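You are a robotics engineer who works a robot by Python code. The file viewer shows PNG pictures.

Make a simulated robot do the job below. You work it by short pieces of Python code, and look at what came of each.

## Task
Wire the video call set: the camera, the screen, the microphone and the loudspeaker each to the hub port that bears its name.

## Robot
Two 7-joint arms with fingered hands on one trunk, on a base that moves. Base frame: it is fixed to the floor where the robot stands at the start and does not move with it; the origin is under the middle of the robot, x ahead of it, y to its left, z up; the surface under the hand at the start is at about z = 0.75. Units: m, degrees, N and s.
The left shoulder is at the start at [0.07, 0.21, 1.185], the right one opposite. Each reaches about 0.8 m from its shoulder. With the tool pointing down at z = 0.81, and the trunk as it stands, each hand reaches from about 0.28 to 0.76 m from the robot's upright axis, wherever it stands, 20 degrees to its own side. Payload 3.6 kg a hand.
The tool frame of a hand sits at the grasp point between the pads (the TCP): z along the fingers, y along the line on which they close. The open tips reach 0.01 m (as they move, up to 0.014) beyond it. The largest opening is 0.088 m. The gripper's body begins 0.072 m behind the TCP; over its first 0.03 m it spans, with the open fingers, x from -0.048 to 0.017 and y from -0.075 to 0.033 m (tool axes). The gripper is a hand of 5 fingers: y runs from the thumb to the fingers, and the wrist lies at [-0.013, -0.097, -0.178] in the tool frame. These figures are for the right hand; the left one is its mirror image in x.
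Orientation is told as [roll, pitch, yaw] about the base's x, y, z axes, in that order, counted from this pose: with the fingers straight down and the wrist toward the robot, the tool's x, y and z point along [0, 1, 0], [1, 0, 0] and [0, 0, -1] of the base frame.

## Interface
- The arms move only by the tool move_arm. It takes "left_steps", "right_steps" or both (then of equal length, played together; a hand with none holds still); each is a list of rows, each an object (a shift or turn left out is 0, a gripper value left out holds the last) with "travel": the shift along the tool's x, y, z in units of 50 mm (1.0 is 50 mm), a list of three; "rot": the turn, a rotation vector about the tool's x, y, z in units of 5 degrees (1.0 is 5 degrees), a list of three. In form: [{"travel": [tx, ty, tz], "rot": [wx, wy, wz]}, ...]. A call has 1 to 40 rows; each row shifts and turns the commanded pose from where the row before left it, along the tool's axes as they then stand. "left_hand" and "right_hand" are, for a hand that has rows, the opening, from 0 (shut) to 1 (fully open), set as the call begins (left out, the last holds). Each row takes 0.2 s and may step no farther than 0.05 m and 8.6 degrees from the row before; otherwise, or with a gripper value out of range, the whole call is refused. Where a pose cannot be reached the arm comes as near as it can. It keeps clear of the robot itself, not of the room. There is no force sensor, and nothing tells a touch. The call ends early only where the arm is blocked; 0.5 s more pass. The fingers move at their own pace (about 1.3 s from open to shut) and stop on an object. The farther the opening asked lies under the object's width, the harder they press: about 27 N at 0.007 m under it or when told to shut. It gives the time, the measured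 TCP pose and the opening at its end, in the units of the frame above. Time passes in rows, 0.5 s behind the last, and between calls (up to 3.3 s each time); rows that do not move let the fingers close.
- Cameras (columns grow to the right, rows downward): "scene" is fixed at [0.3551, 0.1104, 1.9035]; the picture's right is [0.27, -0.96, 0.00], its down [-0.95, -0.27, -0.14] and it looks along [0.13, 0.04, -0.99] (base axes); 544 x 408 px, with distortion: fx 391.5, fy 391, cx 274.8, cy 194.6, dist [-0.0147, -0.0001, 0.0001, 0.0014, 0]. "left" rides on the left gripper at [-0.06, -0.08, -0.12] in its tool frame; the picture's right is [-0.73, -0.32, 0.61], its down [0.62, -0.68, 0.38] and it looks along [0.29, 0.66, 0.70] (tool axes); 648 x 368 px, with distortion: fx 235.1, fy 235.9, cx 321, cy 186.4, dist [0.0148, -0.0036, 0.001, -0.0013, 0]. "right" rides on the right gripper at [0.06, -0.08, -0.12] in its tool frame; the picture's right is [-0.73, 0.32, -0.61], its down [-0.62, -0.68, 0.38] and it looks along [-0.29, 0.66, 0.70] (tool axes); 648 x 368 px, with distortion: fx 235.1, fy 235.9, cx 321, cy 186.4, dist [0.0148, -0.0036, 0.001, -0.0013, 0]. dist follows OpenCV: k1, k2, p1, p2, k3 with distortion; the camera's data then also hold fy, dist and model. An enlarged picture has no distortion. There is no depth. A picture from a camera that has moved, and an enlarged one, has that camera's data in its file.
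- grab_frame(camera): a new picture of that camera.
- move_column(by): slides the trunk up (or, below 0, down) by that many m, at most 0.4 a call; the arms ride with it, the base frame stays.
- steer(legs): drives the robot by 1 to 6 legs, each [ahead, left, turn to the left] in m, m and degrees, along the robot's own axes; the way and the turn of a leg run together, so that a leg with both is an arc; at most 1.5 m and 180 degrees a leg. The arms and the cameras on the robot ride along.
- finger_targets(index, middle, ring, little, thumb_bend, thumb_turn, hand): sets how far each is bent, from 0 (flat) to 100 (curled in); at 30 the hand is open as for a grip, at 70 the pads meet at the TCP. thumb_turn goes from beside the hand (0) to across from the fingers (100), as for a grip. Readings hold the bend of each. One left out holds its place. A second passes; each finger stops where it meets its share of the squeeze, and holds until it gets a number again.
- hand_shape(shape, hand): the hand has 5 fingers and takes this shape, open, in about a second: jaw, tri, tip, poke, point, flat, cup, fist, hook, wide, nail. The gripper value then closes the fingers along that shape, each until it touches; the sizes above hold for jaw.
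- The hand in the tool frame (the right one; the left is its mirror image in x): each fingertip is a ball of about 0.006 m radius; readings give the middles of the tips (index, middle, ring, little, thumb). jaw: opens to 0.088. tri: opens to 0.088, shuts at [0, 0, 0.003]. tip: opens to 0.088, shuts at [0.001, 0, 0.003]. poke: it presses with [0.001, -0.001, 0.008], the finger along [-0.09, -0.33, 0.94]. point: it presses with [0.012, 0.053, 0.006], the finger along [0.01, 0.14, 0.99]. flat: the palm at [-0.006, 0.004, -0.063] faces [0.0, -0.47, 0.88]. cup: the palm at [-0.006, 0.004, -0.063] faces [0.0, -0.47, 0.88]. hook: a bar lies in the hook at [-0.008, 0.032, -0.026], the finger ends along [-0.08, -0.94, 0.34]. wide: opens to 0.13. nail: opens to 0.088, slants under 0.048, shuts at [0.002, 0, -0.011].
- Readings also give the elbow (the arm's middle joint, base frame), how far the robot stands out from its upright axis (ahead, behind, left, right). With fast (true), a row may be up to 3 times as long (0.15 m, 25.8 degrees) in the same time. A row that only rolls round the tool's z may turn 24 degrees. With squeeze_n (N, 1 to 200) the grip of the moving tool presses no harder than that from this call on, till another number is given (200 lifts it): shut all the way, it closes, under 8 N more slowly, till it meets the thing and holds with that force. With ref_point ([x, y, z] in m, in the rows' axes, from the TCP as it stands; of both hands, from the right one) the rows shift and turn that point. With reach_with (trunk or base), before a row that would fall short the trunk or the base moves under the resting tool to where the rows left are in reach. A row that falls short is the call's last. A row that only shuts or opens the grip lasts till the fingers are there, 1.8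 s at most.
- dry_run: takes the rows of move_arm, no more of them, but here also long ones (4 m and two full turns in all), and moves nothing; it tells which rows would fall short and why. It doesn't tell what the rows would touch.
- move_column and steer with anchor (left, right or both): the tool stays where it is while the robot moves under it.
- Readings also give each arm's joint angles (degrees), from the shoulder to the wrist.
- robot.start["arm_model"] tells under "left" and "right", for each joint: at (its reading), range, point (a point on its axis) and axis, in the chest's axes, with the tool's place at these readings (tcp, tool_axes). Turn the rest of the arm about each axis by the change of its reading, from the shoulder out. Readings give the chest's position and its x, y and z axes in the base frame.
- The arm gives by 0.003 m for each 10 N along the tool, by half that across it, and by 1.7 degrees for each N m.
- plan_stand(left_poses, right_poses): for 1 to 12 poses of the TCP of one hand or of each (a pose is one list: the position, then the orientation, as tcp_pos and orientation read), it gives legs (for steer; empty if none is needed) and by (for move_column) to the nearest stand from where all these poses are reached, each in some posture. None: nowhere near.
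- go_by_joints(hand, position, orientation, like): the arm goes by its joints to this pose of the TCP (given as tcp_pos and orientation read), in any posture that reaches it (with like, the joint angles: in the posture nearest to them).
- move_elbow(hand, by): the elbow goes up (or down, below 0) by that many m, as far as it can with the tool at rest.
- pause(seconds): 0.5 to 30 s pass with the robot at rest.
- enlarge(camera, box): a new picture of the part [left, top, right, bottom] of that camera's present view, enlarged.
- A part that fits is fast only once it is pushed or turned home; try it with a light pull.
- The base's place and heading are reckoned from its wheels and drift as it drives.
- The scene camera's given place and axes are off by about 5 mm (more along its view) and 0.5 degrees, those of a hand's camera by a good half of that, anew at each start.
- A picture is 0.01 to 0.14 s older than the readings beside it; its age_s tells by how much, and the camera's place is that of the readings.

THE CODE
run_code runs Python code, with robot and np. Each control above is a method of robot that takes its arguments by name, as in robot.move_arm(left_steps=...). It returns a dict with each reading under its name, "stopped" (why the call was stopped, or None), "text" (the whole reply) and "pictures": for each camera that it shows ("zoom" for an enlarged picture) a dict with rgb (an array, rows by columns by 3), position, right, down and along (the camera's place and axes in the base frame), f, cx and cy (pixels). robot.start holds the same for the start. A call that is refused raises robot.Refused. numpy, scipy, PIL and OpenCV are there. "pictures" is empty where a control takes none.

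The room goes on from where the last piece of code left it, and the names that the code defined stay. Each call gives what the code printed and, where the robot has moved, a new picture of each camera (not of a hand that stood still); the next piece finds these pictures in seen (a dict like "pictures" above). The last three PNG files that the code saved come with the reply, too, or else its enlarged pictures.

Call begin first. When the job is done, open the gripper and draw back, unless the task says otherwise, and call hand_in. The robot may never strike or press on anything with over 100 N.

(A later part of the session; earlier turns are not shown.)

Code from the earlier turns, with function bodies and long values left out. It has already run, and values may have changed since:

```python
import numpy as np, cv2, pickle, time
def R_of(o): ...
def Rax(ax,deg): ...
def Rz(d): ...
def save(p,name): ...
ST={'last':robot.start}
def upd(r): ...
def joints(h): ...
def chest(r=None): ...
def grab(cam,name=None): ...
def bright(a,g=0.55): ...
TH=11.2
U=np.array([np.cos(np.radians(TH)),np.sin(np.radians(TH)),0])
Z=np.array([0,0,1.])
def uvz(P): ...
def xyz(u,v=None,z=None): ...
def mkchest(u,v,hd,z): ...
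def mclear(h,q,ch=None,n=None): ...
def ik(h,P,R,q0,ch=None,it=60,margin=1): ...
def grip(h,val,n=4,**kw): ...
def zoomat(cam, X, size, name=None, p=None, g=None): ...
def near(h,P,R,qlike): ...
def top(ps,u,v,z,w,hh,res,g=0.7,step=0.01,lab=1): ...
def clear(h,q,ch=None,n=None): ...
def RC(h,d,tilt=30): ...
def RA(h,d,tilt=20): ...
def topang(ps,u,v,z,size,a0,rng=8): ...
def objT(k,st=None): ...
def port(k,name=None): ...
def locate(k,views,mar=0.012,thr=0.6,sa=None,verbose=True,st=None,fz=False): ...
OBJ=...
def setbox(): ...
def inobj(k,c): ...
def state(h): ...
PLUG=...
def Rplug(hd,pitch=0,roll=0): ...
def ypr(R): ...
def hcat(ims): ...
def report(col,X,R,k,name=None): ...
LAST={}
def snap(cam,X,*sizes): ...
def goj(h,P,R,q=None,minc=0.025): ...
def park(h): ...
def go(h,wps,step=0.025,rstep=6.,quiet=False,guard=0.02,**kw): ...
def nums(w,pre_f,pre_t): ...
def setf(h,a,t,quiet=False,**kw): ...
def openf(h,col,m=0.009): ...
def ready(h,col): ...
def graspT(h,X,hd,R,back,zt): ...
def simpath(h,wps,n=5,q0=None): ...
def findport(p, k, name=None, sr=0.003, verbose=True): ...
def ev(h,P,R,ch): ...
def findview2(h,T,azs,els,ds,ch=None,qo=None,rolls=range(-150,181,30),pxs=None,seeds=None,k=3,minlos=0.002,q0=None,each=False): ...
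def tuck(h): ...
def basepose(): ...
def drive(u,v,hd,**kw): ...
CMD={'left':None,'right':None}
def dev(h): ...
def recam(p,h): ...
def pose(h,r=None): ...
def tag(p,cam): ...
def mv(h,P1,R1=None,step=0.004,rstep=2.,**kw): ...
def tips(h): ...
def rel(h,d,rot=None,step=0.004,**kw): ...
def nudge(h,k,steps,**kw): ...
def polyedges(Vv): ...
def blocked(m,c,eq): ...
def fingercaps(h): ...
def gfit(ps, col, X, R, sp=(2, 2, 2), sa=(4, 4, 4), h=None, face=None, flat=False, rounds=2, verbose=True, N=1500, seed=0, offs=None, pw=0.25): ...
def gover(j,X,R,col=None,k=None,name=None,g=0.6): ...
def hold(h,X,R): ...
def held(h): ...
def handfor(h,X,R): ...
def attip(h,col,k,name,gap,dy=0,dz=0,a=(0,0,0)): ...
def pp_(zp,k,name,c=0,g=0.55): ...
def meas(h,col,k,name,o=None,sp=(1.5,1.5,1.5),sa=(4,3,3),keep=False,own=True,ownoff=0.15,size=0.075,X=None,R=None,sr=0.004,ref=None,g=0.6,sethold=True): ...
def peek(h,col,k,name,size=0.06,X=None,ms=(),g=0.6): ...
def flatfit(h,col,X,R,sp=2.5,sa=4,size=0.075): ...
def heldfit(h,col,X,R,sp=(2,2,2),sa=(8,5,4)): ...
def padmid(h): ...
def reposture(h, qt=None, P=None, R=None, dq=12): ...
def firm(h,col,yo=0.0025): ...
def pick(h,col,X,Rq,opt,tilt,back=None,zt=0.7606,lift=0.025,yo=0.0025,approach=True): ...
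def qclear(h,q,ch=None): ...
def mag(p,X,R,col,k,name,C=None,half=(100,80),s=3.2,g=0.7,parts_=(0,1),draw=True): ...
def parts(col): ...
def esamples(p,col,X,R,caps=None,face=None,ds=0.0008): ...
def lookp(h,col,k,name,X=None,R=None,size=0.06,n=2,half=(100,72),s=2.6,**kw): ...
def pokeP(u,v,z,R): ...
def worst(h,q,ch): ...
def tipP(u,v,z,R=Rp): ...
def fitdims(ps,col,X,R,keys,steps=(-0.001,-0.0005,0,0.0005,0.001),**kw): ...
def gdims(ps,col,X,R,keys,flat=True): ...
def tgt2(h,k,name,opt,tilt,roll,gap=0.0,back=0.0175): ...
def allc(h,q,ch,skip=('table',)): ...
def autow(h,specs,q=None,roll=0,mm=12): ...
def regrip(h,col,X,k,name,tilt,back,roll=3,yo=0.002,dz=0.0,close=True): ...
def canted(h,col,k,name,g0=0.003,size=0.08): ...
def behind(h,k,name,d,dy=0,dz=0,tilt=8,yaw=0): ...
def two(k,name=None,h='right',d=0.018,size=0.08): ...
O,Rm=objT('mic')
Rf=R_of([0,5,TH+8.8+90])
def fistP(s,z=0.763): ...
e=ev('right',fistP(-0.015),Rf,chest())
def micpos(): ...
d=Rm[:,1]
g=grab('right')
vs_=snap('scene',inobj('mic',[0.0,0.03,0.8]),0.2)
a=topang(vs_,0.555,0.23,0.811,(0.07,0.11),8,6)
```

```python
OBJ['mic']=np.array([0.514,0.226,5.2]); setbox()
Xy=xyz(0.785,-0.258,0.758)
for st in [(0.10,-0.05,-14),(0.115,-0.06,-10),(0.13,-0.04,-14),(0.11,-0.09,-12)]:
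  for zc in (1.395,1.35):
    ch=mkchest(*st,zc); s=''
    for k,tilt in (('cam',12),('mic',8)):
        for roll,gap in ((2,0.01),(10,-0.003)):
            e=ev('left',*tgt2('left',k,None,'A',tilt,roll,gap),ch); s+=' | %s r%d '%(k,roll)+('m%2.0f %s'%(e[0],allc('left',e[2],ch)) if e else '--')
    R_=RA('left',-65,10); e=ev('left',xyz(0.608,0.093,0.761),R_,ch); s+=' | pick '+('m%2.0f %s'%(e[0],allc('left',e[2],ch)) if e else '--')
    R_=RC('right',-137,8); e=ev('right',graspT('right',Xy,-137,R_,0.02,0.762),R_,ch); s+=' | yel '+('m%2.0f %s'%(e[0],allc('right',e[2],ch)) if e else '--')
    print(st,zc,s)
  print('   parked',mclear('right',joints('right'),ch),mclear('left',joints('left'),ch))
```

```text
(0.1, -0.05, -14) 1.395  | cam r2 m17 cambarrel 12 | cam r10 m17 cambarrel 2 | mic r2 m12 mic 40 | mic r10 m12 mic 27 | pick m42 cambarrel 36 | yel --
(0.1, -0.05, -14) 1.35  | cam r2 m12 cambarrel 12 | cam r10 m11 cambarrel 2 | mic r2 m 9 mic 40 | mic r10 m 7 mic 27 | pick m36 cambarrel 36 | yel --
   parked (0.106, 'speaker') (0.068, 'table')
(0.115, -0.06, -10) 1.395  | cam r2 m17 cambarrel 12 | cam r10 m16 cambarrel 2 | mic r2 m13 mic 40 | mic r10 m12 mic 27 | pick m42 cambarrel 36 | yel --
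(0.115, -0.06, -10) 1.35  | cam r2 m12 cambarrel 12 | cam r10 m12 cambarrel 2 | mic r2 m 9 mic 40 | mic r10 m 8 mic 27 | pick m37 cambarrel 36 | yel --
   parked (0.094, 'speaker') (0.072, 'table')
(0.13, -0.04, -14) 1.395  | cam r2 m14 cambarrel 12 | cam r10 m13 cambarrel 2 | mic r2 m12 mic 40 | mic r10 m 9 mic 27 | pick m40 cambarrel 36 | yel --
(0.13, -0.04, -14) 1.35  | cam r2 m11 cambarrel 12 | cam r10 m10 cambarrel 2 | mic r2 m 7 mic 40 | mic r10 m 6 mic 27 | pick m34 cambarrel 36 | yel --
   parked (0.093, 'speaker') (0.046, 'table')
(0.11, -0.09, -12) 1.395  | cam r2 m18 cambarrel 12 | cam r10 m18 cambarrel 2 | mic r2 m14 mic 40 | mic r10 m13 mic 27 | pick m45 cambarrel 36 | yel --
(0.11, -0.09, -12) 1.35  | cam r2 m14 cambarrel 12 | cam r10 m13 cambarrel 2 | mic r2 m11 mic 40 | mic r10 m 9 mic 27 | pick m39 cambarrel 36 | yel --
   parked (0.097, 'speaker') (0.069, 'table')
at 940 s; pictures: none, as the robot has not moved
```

```python
upd(robot.move_column(by=1.395-chest()[0][2]))
for st in [(0.07,0.05,10),(0.07,0.05,0),(0.07,0.05,-13),(0.10,-0.06,-13)]:
    ch=mkchest(*st,1.395); print(st,mclear('right',joints('right'),ch),mclear('left',joints('left'),ch))
drive(0.07,0.05,-13); 
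bu,bv,bh=basepose(); d_=Rz(-bh)@np.array([0.10-bu,-0.06-bv,0]); upd(robot.steer(legs=[[float(d_[0]),float(d_[1]),0.]])); print(basepose())
ready('left','blue')
Xb=xyz(0.615,0.078,0.756); v=snap('scene',Xb,0.3)
X2,R2=gfit([zoomat('scene',Xb,0.1)],'blue',Xb,Rplug(-65),(3,3,1),(1,1,6),flat=True,N=500,rounds=1)
save(hcat([top(v,0.56,0.05,0.757,0.4,0.35,0.0008,step=0.02,lab=2),gover(0,X2,R2)]),'a.png')
```

```text
(0.07, 0.05, 10) (0.164, 'screen') (0.223, 'table')
(0.07, 0.05, 0) (0.157, 'screen') (0.174, 'table')
(0.07, 0.05, -13) (0.182, 'screen') (0.122, 'fanmotor')
(0.1, -0.06, -13) (0.142, 'wall') (0.103, 'table')
base [  0.0695   0.05   -13.2   ] [0.0579, 0.0618, -2.0]
(np.float64(0.10041936121041933), np.float64(-0.06534945978423483), np.float64(-13.28037897820294))
fing 53.9 55.3 [53.0, 53.0, 100.0, 100.0, 56.0, 100.0] [[-5.9, 25.7, 3.9], [8.6, 24.4, 4.3], [-0.3, -22.9, 2.8]]
gfit 372 [276] [0.6149 0.0762 0.756 ] [-62.7   0.   -0. ] moved [ 1.6 -0.8  0. ] [-0.  -0.   2.3] offs
at 949 s; pictures: scene, right, left, a.png
```

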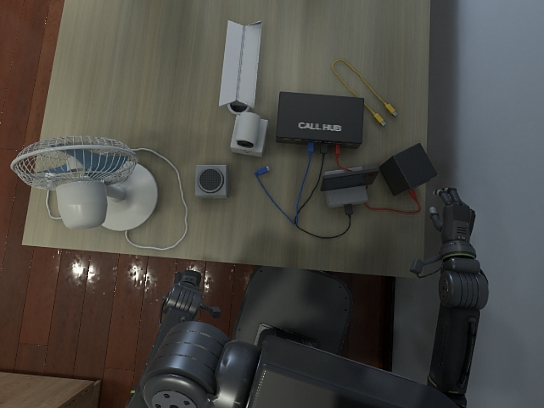

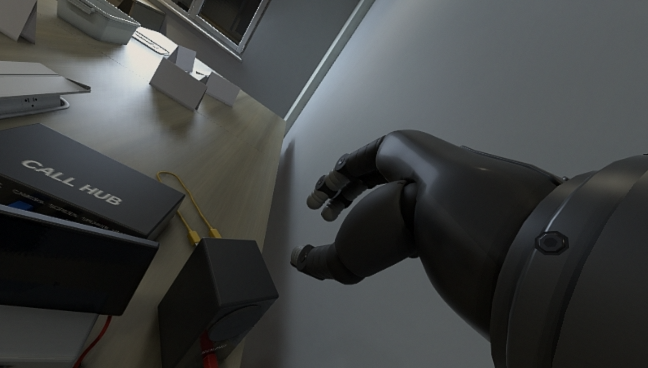

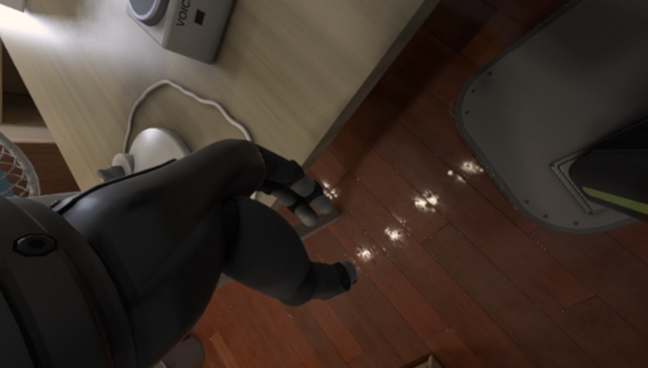

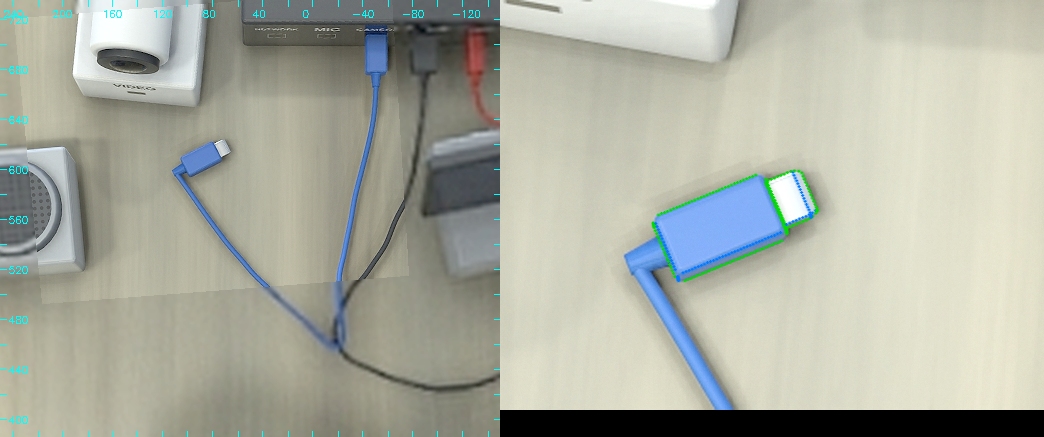

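```python
openf('left','blue',0.005)
Rg=RA('left',-52,10); Pg=graspT('left',X2,-63,Rg,0.0165,0.7608); e=ev('left',Pg,Rg,chest()); print(e)
qa=ev('left',*tgt2('left','cam',None,'A',10,6,0.01),chest()); print(qa)
Ph=Pg+Z*0.05-U*0.015
goj('left',Ph,Rg,near('left',Ph,Rg,np.array([10,0,-20,65,-40,-60,100.])))
X2,R2,i0=flatfit('left','blue',X2,R2,2.5,4)
vl=snap('left',port('cam')+Z*0.008,0.1); st=locate('cam',[vl],mar=0.008,thr=0.5)
save(hcat([i0,bright(vl[1])]),'a.png')
```

```text
(34.96184689431603, 0.091, array([  5.5796,  11.9618, -20.507 ,  59.7539, -28.1925, -44.3356,  94.2421]))
(16.346570566983758, 0.061, array([ 18.7607,  -6.6534,  14.2003,  44.5922, 118.224 ,  63.8996, -61.5825]))
left goj legs 2 (0.026, 'cambarrel') uvz [0.5921 0.0914 0.8108] q [ -3.  14. -17.  80. -24. -54.  86.] dq 3 (0.029, 'cambarrel')
gfit 364 [254] [0.6141 0.0712 0.7559] [-63.5  -0.   -0. ] moved [ 4.1 -3.   0. ] [-0.   0.  -0.7] offs 
cam [ 0.654   0.1338 -5.7   ] moved mm [ 0.5 -5.2] deg 0.00 dz 0.0 all/0:0.84,0.0 txt/0:0.87,0.0
at 954 s; pictures: scene, left, a.png
```

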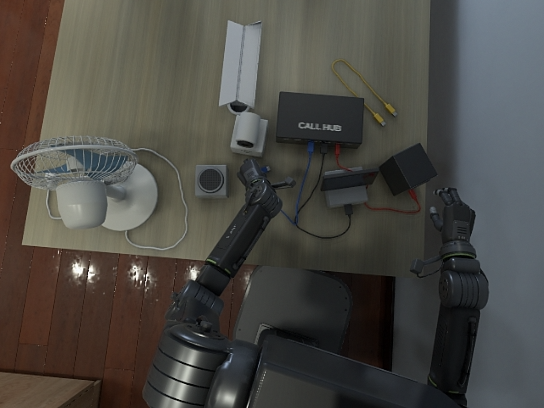

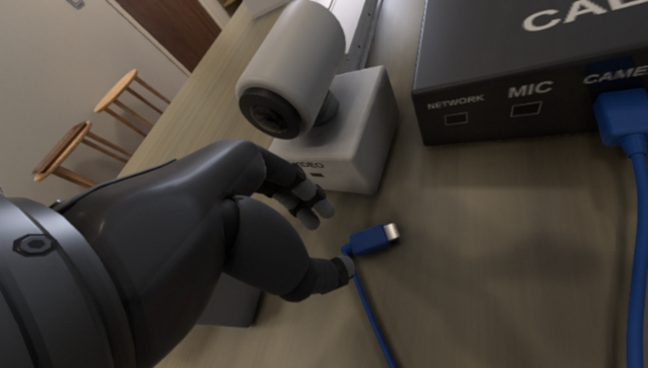

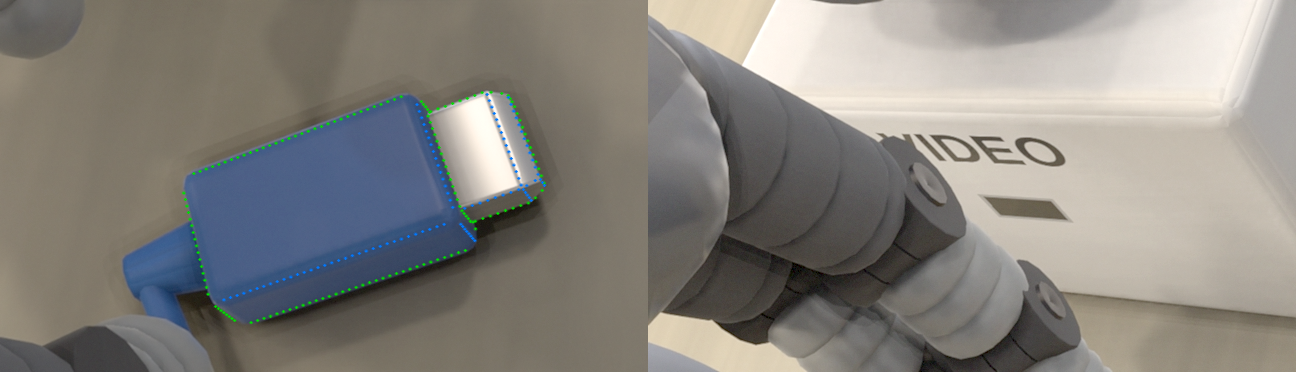

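```python
vh=snap('left',inobj('hub',[0.02,0.04,0.80]),0.25); sh=locate('hub',[vh],mar=0.01,st=[0.699,-0.073,-0.3])
TRUE={'hub':np.array([0.698,-0.068,-0.15]),'cam':np.array([0.654,0.139,-5.7]),'mic':np.array([0.514,0.226,5.2]),'scr':np.array([0.5225,-0.168,12.4]),'spk':np.array([0.5848,-0.3457,31.4])}
DRIFT=np.zeros(3)
def setdrift(du,dv):
    global DRIFT
    DRIFT=xyz(du,dv,0)
    for k in TRUE: OBJ[k]=TRUE[k]+[du,dv,0]
    setbox()
_tag0=tag
def tag(p,cam):
    p=_tag0(p,cam)
    if cam=='scene': p['position']=p['position']+DRIFT
    return p
setdrift(0.0,-0.005)
Rg=RA('left',-53,10); Pg=graspT('left',X2,-63.5,Rg,0.0165,0.7608)+Rg[:,1]*0.002
go('left',[(Pg+Z*0.03-U*0.006,Rg),(Pg+Z*0.007,Rg)],step=0.008,quiet=True); a=zoomat('left',X2,0.13); mv('left',Pg,Rg,0.002); print(dev('left'),tips('left'))
w=PLUG['blue']['w']; setf('left',*nums(w,0.002,-0.002)); firm('left','blue',0.002); print(dev('left'))
rel('left',Z*0.026-U*0.008,step=0.005); print(tips('left'))
P,Rh=pose('left'); X=P+Rh@np.array([-0.0165,padmid('left')-0.0003,0.009])
X,R,i1=heldfit('left','blue',X,Rplug(-54,0,-6),(2.5,0.5,2.5),(8,5,5)); save(hcat([bright(a),i1]),'a.png')
```

```text
hub [ 0.6976 -0.0734 -0.5395] moved mm [-1.2 -5.2] deg -0.24 dz 0.0 NET/0:0.98,0.1 MIC/0:0.98,0.1
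(array([-0.4,  0. ,  1.6]), array([ 0.14, -0.02,  0.  ])) [[-4.7, 19.6, 3.9], [8.7, 20.2, 3.4], [0.9, -20.1, 3.7]]
fing 63.4 62.3 [63.0, 64.0, 100.0, 100.0, 62.0, 100.0] [[-5.0, 13.1, 4.1], [8.6, 11.9, 3.7], [-0.4, -14.7, 2.5]]
fing 69.5 65.1 [63.0, 64.0, 100.0, 100.0, 60.0, 100.0] [[-5.2, 10.5, 5.1], [10.3, 11.5, 5.2], [0.4, -13.9, 1.3]]
(array([1. , 1.4, 3.4]), array([ 0.4, -0.2, -0.1]))
left rel [-8. -0. 26.] -> [0.6    0.0876 0.7868] dev (array([ 0.3, -0. , -0.9]), array([0.22, 0.04, 0.  ]))
[[-5.3, 2.3, 2.2], [10.1, 9.6, 7.8], [-0.1, -6.0, -2.4]]
gfit 30 [177] [0.6092 0.0739 0.7765] [-56.3   0.5  -3.6] moved [-1.3 -0.1 -4.3] [ 2.4 -0.3 -2.3] offs 
in tool [-14.5  -0.9  13. ]
at 961 s; pictures: scene, left, a.png
```

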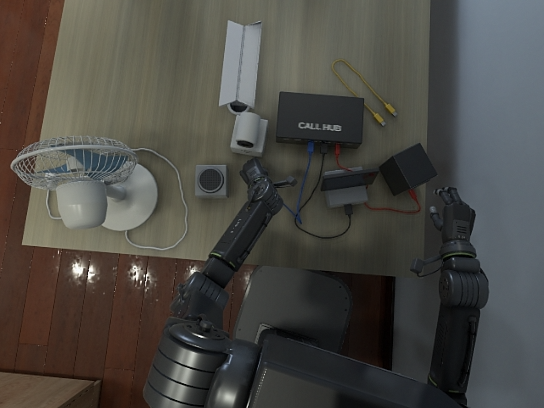

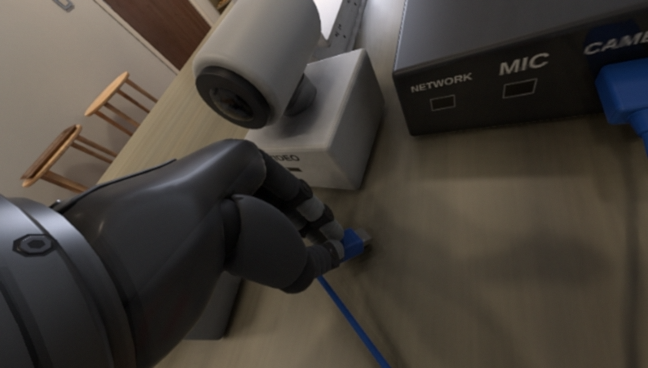

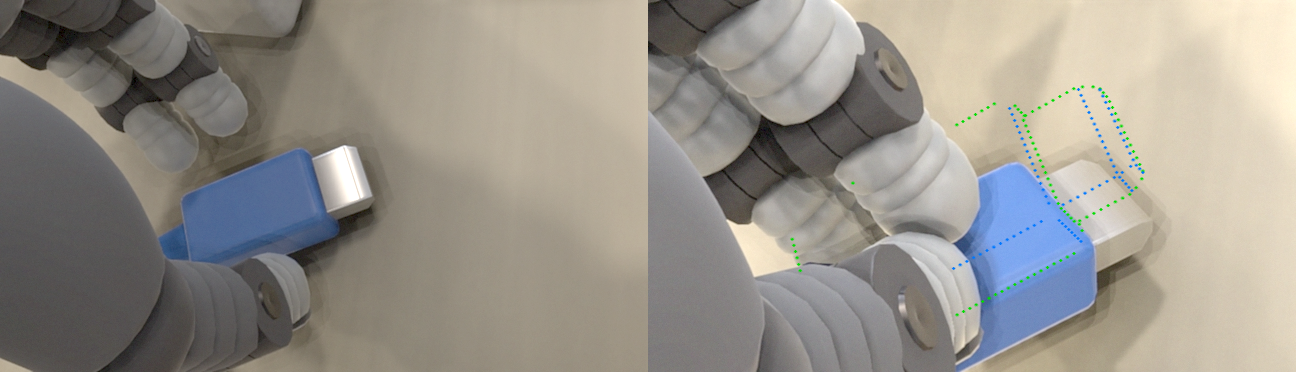

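```python
openf('left','blue',0.006); rel('left',Z*0.01,step=0.005)
X2,R2,i0=flatfit('left','blue',X2,Rplug(-56),4,10); save(hcat([i0,bright(LAST['pp'][0])]),'a.png')
```

```text
left rel [ 0.  0. 10.] -> [0.6    0.0876 0.7968] dev (array([-1.4, -0.8, -1.1]), array([0.22, 0.04, 0.  ]))
gfit 227 [161] [0.5979 0.0725 0.7559] [-56.4   0.    0. ] moved [-10.2 -12.8  -0. ] [ 0.  -0.  -0.4] offs
at 966 s; pictures: scene, left, a.png
```

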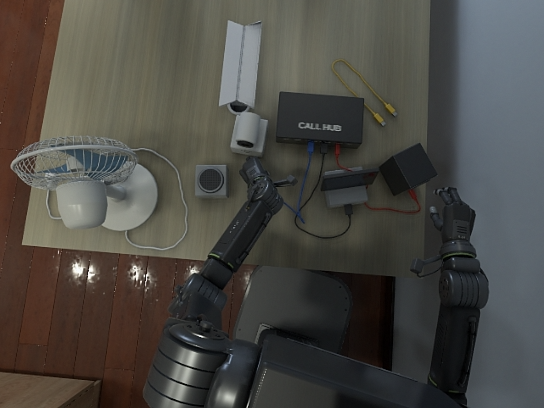

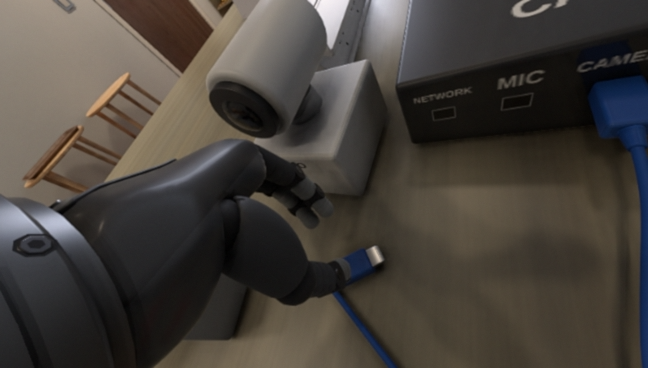

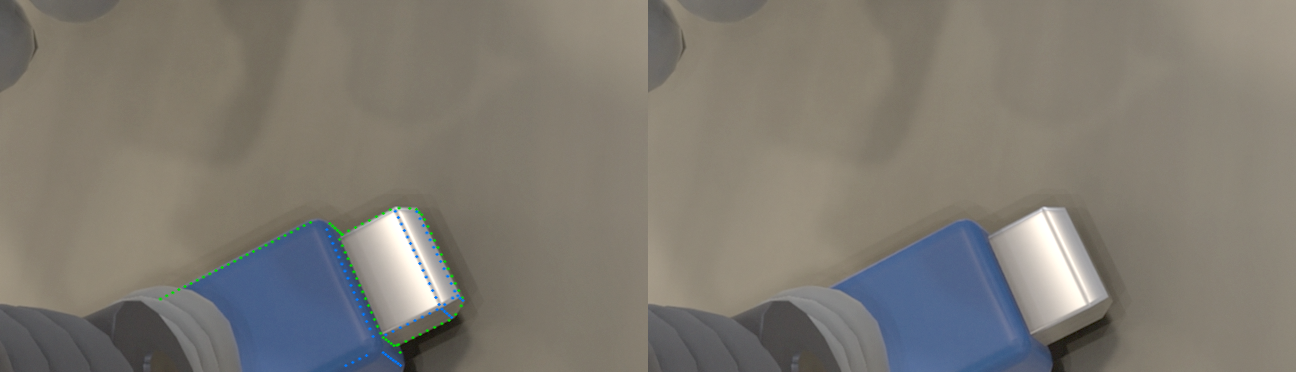

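```python
src='''
def RAr(h,hd,tilt,roll): return Rax(Rz(hd)@U,-roll if h=='right' else roll)@RA(h,hd,tilt)
def pick2(h,col,X,Rq,tilt=5,roll=6,back=0.0175,zt=0.7605,lift=0.025,yo=0.001,pre=0.0065,R=None):
    hd=ypr(Rq)[0]; d=Rz(hd)@U; R=RAr(h,hd,tilt,roll) if R is None else R
    P=X-d*back-R@np.array([0,-yo,0.004]); P[2]=zt
    go(h,[(P+Z*0.02,R),(P+Z*0.006,R)],step=0.008,quiet=True); mv(h,P,R,0.002); print('down',dev(h),tips(h))
    w=PLUG[col]['w']; setf(h,*nums(w,yo,-yo)); setf(h,*nums(w,pre+yo,0.0028-yo)); print(dev(h))
    rel(h,Z*lift,step=0.004); print(tips(h))
    P,Rh=pose(h); X=X+Z*(lift-0.0015); X=X+Rh[:,1]*(padmid(h)-0.0003-(X-P)@Rh[:,1])
    return X,Rq
'''
open('lib37.py','w').write(src); exec(src)
print(RAr('left',0,0,6)[:,1]@Z,RAr('right',0,0,6)[:,1]@Z)
openf('left','blue',0.005)
X,R=pick2('left','blue',X2,R2)
X,R,i1=heldfit('left','blue',X,R,(2.5,0.6,2.5),(8,5,5)); save(hcat([i1,bright(LAST['pp'][0])]),'a.png')
```

```text
0.10452846326765347 0.10452846326765347
down (array([-1. , -0.4,  2. ]), array([-0.08, -0.06,  0.22])) [[-5.7, 19.7, 2.2], [8.6, 20.5, 3.6], [2.7, -19.7, 3.4]]
fing 62.6 63.1 [62.0, 62.0, 100.0, 100.0, 65.0, 100.0] [[-6.1, 14.7, 4.0], [9.9, 13.8, 3.4], [-0.3, -11.6, 3.1]]
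fing 68.2 65.6 [64.0, 64.0, 100.0, 100.0, 63.0, 100.0] [[-4.8, 11.7, 4.2], [9.7, 10.1, 5.0], [0.0, -13.2, 2.6]]
(array([ 0.2, -0.3,  1.4]), array([ 0.17, -0.25,  0.03]))
left rel [ 0.  0. 25.] -> [0.5885 0.0877 0.7855] dev (array([-0.3, -0.9, -0.5]), array([ 0.06, -0.08,  0.03]))
[[-4.8, 11.7, 4.2], [9.7, 10.1, 5.0], [-1.1, -13.4, 2.1]]
gfit 190 [199] [0.5976 0.0722 0.7784] [-52.6   0.1  -1.5] moved [ 0.1 -0.  -1. ] [-1.5 -0.2  3.8] offs 
in tool [-17.3  -1.7   8.5]
at 973 s; pictures: scene, left, a.png
```

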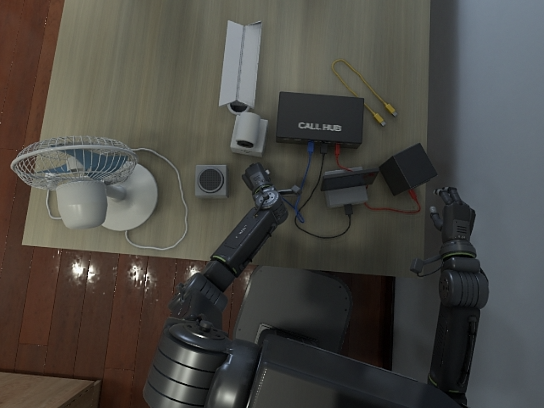

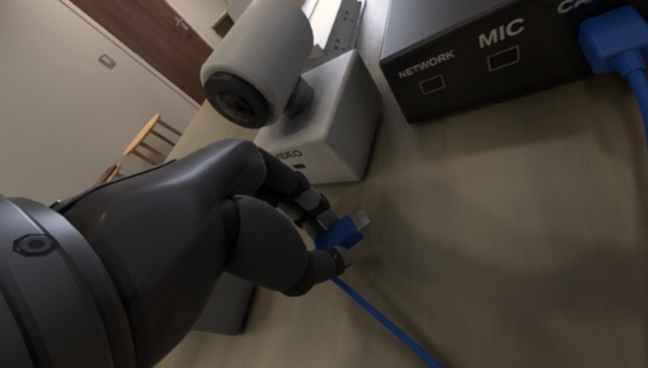

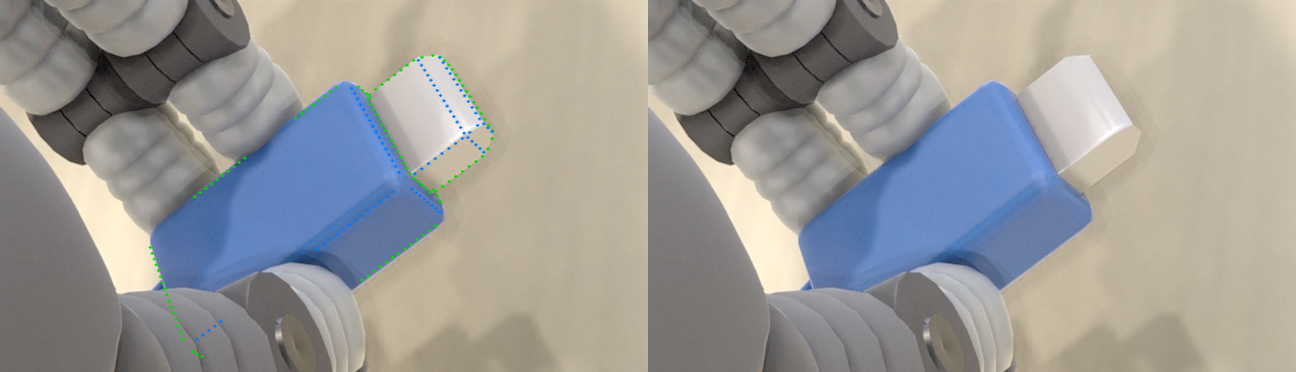

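```python
import inspect, time
import re,ast,glob
SRC={}
fs=sorted(glob.glob('lib*.py'),key=lambda s:int(re.sub(r'\D','',s) or 0))
for f in fs:
    t=open(f).read()
    try: tr=ast.parse(t)
    except Exception as e: print(f,e); continue
    for n in tr.body:
        if isinstance(n,ast.FunctionDef): SRC[n.name]=(f,ast.get_source_segment(t,n))
def src(*ns):
    for n in ns:
        print('#',SRC[n][0] if n in SRC else 'none '+n); 
        if n in SRC: print(SRC[n][1])
src('attip','meas','locate','findview2','heldfit','nudge','grip','gbj','go','mv','rel','ev','goj')
```

```text
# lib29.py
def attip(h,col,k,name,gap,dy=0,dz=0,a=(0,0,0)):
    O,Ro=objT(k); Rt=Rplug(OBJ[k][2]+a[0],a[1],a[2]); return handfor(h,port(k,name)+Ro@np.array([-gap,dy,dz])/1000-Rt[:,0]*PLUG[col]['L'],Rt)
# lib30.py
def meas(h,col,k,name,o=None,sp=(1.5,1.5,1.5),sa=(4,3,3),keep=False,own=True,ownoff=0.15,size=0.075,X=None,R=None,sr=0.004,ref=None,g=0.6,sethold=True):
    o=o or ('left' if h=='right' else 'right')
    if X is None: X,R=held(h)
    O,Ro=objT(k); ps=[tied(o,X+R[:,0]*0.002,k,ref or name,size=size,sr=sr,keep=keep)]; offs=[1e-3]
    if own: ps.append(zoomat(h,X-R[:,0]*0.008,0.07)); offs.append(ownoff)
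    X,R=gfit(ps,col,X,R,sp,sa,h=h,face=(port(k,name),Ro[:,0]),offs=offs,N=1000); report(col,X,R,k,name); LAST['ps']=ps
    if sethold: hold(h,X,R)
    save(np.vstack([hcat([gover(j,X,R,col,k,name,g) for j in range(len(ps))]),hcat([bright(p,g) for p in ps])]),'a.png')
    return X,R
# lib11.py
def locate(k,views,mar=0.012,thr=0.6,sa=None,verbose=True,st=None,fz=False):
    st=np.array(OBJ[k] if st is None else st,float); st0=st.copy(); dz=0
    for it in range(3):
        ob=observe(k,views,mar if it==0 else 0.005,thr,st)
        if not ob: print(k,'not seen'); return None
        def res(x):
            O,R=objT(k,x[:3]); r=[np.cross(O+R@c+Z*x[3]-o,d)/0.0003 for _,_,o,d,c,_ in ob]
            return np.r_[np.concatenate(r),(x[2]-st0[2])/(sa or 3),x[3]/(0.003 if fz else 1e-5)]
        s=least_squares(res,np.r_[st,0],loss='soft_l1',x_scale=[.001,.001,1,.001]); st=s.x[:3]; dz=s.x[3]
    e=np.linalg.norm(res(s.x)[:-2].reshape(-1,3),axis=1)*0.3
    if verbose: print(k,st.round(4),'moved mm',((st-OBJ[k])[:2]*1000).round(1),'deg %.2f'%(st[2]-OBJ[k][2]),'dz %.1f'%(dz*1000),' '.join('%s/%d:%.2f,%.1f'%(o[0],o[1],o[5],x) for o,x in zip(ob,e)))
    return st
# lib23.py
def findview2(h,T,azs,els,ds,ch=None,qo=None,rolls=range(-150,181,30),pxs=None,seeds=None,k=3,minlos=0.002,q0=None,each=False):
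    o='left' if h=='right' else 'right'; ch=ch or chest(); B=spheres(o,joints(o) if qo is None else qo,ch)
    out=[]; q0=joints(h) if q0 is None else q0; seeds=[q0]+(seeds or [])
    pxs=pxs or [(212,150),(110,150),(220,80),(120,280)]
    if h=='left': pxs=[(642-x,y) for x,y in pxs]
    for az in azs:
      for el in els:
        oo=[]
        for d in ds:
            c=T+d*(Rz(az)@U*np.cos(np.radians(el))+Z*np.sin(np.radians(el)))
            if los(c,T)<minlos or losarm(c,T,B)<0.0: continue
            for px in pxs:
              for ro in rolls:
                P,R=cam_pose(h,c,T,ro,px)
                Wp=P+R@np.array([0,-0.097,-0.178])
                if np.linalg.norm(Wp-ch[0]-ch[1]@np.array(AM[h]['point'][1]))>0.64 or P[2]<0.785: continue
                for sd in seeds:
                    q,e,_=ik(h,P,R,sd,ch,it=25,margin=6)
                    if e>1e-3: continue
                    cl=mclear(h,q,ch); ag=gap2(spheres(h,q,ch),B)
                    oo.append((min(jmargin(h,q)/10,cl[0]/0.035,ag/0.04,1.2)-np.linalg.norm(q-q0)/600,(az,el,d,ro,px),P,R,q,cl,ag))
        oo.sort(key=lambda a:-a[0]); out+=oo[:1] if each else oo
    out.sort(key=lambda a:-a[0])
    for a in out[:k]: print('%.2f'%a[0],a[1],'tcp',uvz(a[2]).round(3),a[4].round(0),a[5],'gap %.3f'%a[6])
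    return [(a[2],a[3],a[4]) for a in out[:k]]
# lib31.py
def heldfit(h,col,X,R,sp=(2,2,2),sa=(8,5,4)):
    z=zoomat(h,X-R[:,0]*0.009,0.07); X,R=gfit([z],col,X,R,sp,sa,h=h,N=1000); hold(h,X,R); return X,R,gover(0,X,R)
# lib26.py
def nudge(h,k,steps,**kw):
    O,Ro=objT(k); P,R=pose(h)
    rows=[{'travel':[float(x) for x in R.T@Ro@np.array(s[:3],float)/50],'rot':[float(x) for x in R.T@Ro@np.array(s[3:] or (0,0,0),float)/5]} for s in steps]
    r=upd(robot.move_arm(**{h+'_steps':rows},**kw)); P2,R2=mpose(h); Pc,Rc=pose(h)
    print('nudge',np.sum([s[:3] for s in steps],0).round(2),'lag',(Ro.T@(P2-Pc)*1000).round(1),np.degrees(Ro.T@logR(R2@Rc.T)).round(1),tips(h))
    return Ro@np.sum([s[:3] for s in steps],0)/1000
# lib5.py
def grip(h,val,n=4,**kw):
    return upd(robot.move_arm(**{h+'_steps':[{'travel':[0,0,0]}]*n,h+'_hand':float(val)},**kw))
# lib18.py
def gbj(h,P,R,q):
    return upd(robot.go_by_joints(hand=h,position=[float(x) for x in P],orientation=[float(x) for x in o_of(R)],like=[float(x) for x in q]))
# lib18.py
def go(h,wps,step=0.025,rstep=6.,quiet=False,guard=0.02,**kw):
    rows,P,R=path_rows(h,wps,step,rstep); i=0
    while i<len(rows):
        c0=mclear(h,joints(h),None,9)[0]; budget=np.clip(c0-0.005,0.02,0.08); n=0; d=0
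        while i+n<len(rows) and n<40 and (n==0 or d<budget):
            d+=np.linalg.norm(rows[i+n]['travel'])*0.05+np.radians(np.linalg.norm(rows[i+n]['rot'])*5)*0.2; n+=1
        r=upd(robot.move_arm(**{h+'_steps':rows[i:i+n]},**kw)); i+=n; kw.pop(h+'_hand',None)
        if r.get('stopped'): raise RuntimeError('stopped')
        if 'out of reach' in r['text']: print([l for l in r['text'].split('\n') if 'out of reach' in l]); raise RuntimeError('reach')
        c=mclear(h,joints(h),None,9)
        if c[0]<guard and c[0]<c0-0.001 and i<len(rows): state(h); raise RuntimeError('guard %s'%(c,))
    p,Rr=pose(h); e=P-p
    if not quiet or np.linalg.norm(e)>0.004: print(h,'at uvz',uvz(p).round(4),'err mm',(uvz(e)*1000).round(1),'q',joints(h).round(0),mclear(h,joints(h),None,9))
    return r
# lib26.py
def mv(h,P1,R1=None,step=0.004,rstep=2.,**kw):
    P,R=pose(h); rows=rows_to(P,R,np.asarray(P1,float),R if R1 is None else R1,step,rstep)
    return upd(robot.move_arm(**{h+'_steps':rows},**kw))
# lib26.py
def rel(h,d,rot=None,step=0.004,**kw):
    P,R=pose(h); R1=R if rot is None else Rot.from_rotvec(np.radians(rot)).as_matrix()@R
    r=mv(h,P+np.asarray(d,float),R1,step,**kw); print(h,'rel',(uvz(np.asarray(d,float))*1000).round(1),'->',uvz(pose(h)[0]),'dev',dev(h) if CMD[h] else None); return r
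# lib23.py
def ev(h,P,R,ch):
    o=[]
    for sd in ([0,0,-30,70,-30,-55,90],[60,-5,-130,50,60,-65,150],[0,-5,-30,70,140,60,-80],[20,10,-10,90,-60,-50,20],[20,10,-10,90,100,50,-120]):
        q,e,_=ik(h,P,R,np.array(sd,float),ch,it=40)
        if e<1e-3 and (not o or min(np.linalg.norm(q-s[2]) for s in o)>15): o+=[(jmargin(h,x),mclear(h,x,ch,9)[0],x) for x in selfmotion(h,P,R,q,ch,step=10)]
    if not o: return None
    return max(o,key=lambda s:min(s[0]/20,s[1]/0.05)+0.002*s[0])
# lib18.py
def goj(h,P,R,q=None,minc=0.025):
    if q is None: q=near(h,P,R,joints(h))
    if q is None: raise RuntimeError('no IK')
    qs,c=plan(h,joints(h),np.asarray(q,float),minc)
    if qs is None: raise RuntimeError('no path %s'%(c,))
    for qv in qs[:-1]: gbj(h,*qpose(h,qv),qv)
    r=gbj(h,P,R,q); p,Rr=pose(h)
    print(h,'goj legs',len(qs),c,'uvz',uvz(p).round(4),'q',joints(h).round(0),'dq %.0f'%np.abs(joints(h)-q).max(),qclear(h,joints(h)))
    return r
at 973 s; pictures: none, as the robot has not moved
```

```python
src('pick2','openf','flatfit','ready','hold','held','handfor','Rplug','RA','RC','RAr','graspT','hover','lay','tied','report','gover','autow','park','tuck','drive','state','setdrift','snap','top','zoomat','save','clear')
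```

```text
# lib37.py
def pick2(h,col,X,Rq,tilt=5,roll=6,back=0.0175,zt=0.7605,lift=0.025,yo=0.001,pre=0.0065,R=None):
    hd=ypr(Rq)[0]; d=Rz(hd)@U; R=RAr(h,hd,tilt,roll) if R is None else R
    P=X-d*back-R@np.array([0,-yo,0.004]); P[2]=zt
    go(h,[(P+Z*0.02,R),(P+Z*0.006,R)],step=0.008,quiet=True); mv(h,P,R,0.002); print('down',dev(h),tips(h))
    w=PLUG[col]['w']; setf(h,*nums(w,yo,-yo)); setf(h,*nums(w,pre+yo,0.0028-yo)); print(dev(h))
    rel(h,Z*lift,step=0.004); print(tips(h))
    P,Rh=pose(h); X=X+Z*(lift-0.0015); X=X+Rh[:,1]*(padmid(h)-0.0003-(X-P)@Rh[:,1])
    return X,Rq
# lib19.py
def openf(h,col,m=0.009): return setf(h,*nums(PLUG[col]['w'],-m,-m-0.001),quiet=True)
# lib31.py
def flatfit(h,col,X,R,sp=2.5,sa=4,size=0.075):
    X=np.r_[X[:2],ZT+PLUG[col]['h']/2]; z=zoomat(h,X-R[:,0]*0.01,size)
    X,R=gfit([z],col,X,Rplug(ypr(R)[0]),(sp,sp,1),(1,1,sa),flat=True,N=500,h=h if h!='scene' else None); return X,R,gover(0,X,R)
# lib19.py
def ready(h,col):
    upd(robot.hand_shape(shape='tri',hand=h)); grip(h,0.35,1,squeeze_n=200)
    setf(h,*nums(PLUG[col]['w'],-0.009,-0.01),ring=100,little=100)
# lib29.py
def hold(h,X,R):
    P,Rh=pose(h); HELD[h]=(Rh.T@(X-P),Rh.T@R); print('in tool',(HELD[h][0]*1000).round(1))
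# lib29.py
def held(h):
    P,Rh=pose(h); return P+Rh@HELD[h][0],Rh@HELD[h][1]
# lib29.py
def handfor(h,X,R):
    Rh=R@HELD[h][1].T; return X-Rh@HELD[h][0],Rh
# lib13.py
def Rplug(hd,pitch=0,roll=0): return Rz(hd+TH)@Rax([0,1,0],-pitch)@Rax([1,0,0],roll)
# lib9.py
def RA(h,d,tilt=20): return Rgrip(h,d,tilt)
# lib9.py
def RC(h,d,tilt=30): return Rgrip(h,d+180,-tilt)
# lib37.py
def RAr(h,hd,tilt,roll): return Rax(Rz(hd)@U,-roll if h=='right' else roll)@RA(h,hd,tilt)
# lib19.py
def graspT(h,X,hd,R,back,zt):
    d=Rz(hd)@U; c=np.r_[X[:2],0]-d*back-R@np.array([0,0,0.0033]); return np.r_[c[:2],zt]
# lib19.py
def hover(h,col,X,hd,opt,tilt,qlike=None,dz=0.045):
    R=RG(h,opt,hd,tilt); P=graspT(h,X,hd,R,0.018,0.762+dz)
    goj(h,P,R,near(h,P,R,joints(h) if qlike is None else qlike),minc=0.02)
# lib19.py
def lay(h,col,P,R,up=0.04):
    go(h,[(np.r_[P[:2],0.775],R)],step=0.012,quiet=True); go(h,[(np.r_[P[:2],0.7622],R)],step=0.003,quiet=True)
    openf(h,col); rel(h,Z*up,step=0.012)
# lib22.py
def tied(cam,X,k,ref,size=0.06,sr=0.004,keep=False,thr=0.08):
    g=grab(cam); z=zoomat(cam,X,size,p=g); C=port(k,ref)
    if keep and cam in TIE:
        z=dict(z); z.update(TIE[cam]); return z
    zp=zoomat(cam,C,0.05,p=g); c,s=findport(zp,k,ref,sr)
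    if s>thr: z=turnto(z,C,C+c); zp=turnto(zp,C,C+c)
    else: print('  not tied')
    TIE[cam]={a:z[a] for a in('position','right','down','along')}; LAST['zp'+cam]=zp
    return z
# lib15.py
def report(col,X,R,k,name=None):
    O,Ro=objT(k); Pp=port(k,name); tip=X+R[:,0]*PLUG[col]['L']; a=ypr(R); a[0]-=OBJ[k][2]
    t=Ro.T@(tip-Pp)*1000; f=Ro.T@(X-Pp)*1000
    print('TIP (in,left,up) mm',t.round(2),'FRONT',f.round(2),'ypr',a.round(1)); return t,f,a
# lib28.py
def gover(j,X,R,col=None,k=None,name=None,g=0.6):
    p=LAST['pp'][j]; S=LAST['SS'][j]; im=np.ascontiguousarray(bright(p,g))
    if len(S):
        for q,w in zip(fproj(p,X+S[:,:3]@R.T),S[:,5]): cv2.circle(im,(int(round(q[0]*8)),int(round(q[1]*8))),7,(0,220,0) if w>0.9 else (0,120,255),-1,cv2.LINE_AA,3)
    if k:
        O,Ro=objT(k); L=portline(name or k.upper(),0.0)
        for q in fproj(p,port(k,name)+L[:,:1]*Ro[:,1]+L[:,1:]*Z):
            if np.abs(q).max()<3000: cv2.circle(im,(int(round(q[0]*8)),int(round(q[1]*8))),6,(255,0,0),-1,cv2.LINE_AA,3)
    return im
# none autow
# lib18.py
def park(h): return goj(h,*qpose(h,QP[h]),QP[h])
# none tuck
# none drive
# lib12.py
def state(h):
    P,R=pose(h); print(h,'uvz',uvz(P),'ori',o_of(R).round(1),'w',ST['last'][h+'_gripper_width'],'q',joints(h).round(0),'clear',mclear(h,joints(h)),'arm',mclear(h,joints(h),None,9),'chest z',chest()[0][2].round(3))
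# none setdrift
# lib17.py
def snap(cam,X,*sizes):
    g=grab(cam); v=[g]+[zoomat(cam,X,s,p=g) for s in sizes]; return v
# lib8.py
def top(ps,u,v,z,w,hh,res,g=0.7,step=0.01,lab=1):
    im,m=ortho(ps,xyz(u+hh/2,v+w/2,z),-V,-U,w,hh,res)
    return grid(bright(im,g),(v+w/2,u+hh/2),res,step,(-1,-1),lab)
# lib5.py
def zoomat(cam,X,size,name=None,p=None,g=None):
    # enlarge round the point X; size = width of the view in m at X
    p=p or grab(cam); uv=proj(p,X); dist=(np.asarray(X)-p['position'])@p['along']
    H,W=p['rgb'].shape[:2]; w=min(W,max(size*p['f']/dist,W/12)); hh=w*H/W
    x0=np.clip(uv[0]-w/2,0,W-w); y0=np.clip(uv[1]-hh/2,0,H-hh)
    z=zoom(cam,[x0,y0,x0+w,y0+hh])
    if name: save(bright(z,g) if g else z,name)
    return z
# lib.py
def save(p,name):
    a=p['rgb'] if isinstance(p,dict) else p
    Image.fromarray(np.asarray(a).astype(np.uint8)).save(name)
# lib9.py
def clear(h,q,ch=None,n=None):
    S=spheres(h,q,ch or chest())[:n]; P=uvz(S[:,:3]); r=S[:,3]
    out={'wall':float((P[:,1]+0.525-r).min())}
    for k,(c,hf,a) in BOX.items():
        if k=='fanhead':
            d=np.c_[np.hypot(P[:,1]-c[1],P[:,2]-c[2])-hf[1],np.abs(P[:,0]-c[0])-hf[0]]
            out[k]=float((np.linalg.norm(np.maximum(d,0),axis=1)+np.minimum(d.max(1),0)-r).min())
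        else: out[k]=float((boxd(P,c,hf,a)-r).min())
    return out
at 973 s; pictures: none, as the robot has not moved
```

```python
state('left'); state('right'); print(OBJ, DRIFT, CMD['left'] is not None, CMD['right'] is not None)
X,R=held('left'); print(uvz(X),ypr(R))
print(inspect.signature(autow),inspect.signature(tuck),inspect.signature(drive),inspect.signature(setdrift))
gs=grab('scene'); gl=grab('left')
save(top([gs],0.62,0.0,0.76,0.9,0.6,0.001,step=0.05),'a.png'); save(bright(gl),'b.png')
v=snap('left',port('cam','CAM') if False else objT('cam')[0],0.2)
print(PORTS if 'PORTS' in globals() else '')
src('port','objT','findport')
```

```text
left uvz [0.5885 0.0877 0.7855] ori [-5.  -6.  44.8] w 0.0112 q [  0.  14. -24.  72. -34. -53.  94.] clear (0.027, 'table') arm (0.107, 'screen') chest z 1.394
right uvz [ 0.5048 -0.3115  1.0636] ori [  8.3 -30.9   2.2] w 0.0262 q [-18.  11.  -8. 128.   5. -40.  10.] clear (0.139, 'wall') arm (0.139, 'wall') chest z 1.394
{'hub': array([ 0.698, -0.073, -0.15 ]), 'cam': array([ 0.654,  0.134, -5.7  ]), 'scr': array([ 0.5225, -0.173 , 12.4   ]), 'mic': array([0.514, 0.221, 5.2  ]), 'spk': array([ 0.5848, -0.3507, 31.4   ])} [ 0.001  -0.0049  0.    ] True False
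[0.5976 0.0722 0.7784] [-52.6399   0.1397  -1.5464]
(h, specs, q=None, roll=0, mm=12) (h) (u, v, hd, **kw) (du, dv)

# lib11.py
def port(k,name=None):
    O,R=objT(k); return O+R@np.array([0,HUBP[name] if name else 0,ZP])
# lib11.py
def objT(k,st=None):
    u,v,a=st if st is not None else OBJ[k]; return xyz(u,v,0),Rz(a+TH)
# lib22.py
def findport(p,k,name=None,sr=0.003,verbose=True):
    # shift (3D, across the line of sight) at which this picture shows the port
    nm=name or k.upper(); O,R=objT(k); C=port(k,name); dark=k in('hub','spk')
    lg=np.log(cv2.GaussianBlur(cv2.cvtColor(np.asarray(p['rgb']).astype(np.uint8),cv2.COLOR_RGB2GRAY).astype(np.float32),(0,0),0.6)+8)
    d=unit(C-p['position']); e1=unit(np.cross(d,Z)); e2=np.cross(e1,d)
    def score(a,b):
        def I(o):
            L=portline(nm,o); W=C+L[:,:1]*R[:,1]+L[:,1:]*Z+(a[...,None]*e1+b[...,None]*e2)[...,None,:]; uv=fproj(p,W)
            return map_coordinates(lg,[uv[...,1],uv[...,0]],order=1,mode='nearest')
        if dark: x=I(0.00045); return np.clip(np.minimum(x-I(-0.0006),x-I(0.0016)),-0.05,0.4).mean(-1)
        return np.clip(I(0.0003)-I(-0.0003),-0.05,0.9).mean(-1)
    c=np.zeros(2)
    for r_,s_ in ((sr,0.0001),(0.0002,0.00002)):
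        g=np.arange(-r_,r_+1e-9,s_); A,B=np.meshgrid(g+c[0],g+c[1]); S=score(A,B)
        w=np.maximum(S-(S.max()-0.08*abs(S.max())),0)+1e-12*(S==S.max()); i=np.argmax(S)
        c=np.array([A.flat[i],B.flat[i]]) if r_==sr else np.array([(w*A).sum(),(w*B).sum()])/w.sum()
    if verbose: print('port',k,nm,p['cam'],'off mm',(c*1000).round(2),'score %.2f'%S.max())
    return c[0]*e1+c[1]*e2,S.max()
at 973 s; pictures: a.png, b.png
```

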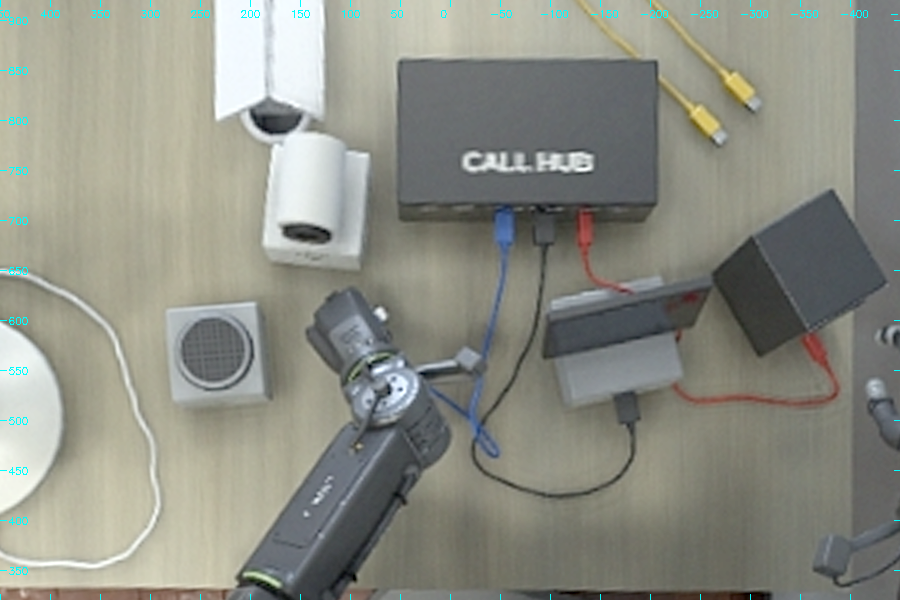

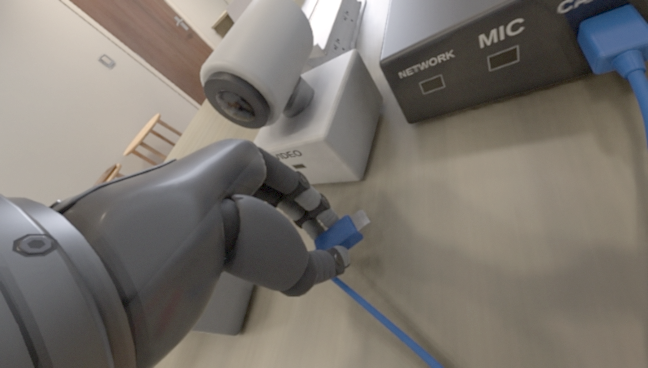

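```python
h='left'; col='blue'
W=[attip(h,col,'cam',None,35,-20,3,(-15,0,0)),attip(h,col,'cam',None,25),attip(h,col,'cam',None,14),attip(h,col,'cam',None,0),attip(h,col,'cam',None,-9)]
q=simpath(h,W)
for P,R in W[2:]:
    qq=ik(h,P,R,q)[0]; print({k:round(v,3) for k,v in clear(h,qq).items() if v<0.06})
qq=ik(h,*W[3],q)[0]
T=port('cam')-objT('cam')[1][:,0]*0.005
t0=time.time()
vs=findview2('right',T,[-105,-115,-125,-135],[10,16,24],[0.16,0.22,0.3,0.38],qo=qq,k=12,each=True,seeds=[np.array([20,10,-10,90,-60,-50,20.])])
print(time.time()-t0)
```

```text
[0.593 0.129 0.795] [  6.   6. -15.  63. -40. -71. 109.] m10 (0.021, 'mic') err 0.0000
[0.603 0.141 0.792] [ 15.   3. -10.  51. -41. -76. 118.] m5 (0.014, 'mic') err 0.0000
[0.614 0.14  0.792] [ 17.   3. -10.  47. -41. -74. 119.] m7 (0.013, 'cambarrel') err 0.0000
[0.627 0.139 0.792] [ 21.   2. -10.  41. -41. -73. 120.] m8 (-0.001, 'cambarrel') err 0.0001
[0.636 0.138 0.792] [ 24.   2. -10.  36. -41. -71. 121.] m10 (-0.01, 'cambarrel') err 0.0001
{'table': 0.032, 'camera': 0.021, 'mic': 0.016, 'cambarrel': 0.013}
{'table': 0.032, 'camera': 0.007, 'mic': 0.018, 'cambarrel': -0.001}
{'table': 0.032, 'camera': -0.002, 'mic': 0.02, 'cambarrel': -0.01}
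0.99 (-135, 10, 0.38, -90, (212, 150)) tcp [ 0.499 -0.037  0.902] [ -3.   2. -40.  67. -42.  32. -43.] (0.059, 'screen') gap 0.048
0.98 (-115, 24, 0.38, -60, (110, 150)) tcp [ 0.637 -0.101  0.95 ] [ 32.  10. -62.  50. -15.  35.  19.] (0.043, 'screen') gap 0.065
0.97 (-135, 16, 0.38, -150, (120, 280)) tcp [0.418 0.031 0.891] [ 23.  15. -87.  78. -60.  15. -22.] (0.096, 'wall') gap 0.074
0.96 (-125, 16, 0.38, -150, (120, 280)) tcp [ 0.439 -0.008  0.891] [ 25.  17. -80.  72. -60.  35. -26.] (0.085, 'wall') gap 0.075
0.95 (-125, 10, 0.38, -120, (212, 150)) tcp [ 0.498 -0.038  0.9  ] [  3.   3. -40.  59. -55.  43. -60.] (0.057, 'screen') gap 0.052
0.95 (-135, 24, 0.38, 120, (212, 150)) tcp [ 0.438 -0.004  0.83 ] [-11. -11. -20.  62.  67. -28.  30.] (0.039, 'table') gap 0.117
0.93 (-115, 16, 0.38, -150, (120, 280)) tcp [ 0.467 -0.042  0.891] [ 31.  14. -76.  59. -58.  54. -32.] (0.055, 'screen') gap 0.075
0.82 (-125, 24, 0.38, 180, (110, 150)) tcp [0.439 0.006 0.935] [ 14.  17. -66.  82. -83.  34. -40.] (0.093, 'wall') gap 0.043
0.68 (-115, 10, 0.38, -150, (120, 280)) tcp [ 0.463 -0.051  0.866] [ 26.   8. -66.  43. -58.  64. -48.] (0.034, 'screenbase') gap 0.099
9.227269887924194
at 973 s; pictures: none, as the robot has not moved
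```

```python
W=[attip(h,col,'cam',None,55,-35,3,(-25,0,0)),attip(h,col,'cam',None,62,-22,3,(-12,0,0))]
q=simpath(h,W)
go(h,W,step=0.008,rstep=3)
X,R=held(h); X,R,im=heldfit(h,col,X,R); report(col,X,R,'cam')
g=grab('left'); z=zoomat('left',port('cam'),0.08,p=g); c,s=findport(z,'cam',None,0.006); print(uvz(c)*1000)
save(hcat([im,bright(z)]),'a.png'); print(tips(h))
```

```text
[0.574 0.12  0.795] [  0.   9. -18.  71. -39. -67. 104.] m14 (0.025, 'mic') err 0.0000
[0.565 0.128 0.795] [  2.   5. -14.  68. -41. -74. 111.] m7 (0.02, 'mic') err 0.0002
left at uvz [0.5651 0.1283 0.7947] err mm [-0. -0.  0.] q [  2.   7. -18.  69. -38. -76. 112.] (0.085, 'screen')
gfit 179 [197] [0.5816 0.1216 0.7869] [-16.9  -1.4   0.1] moved [-0.1  0.5 -0.6] [0.1 1.4 0.8] offs 
in tool [-17.1  -1.2   9.2]
TIP (in,left,up) mm [-61.99 -21.32   2.17] FRONT [-70.82 -19.57   2.39] ypr [-11.2  -1.4   0.1]
port cam CAM left off mm [-0.61  0.71] score 0.58
[-0.2269  0.7381  0.5213]
[[-4.8, 11.7, 4.2], [9.7, 10.1, 5.0], [-1.1, -13.4, 2.1]]
at 977 s; pictures: scene, left, a.png
```

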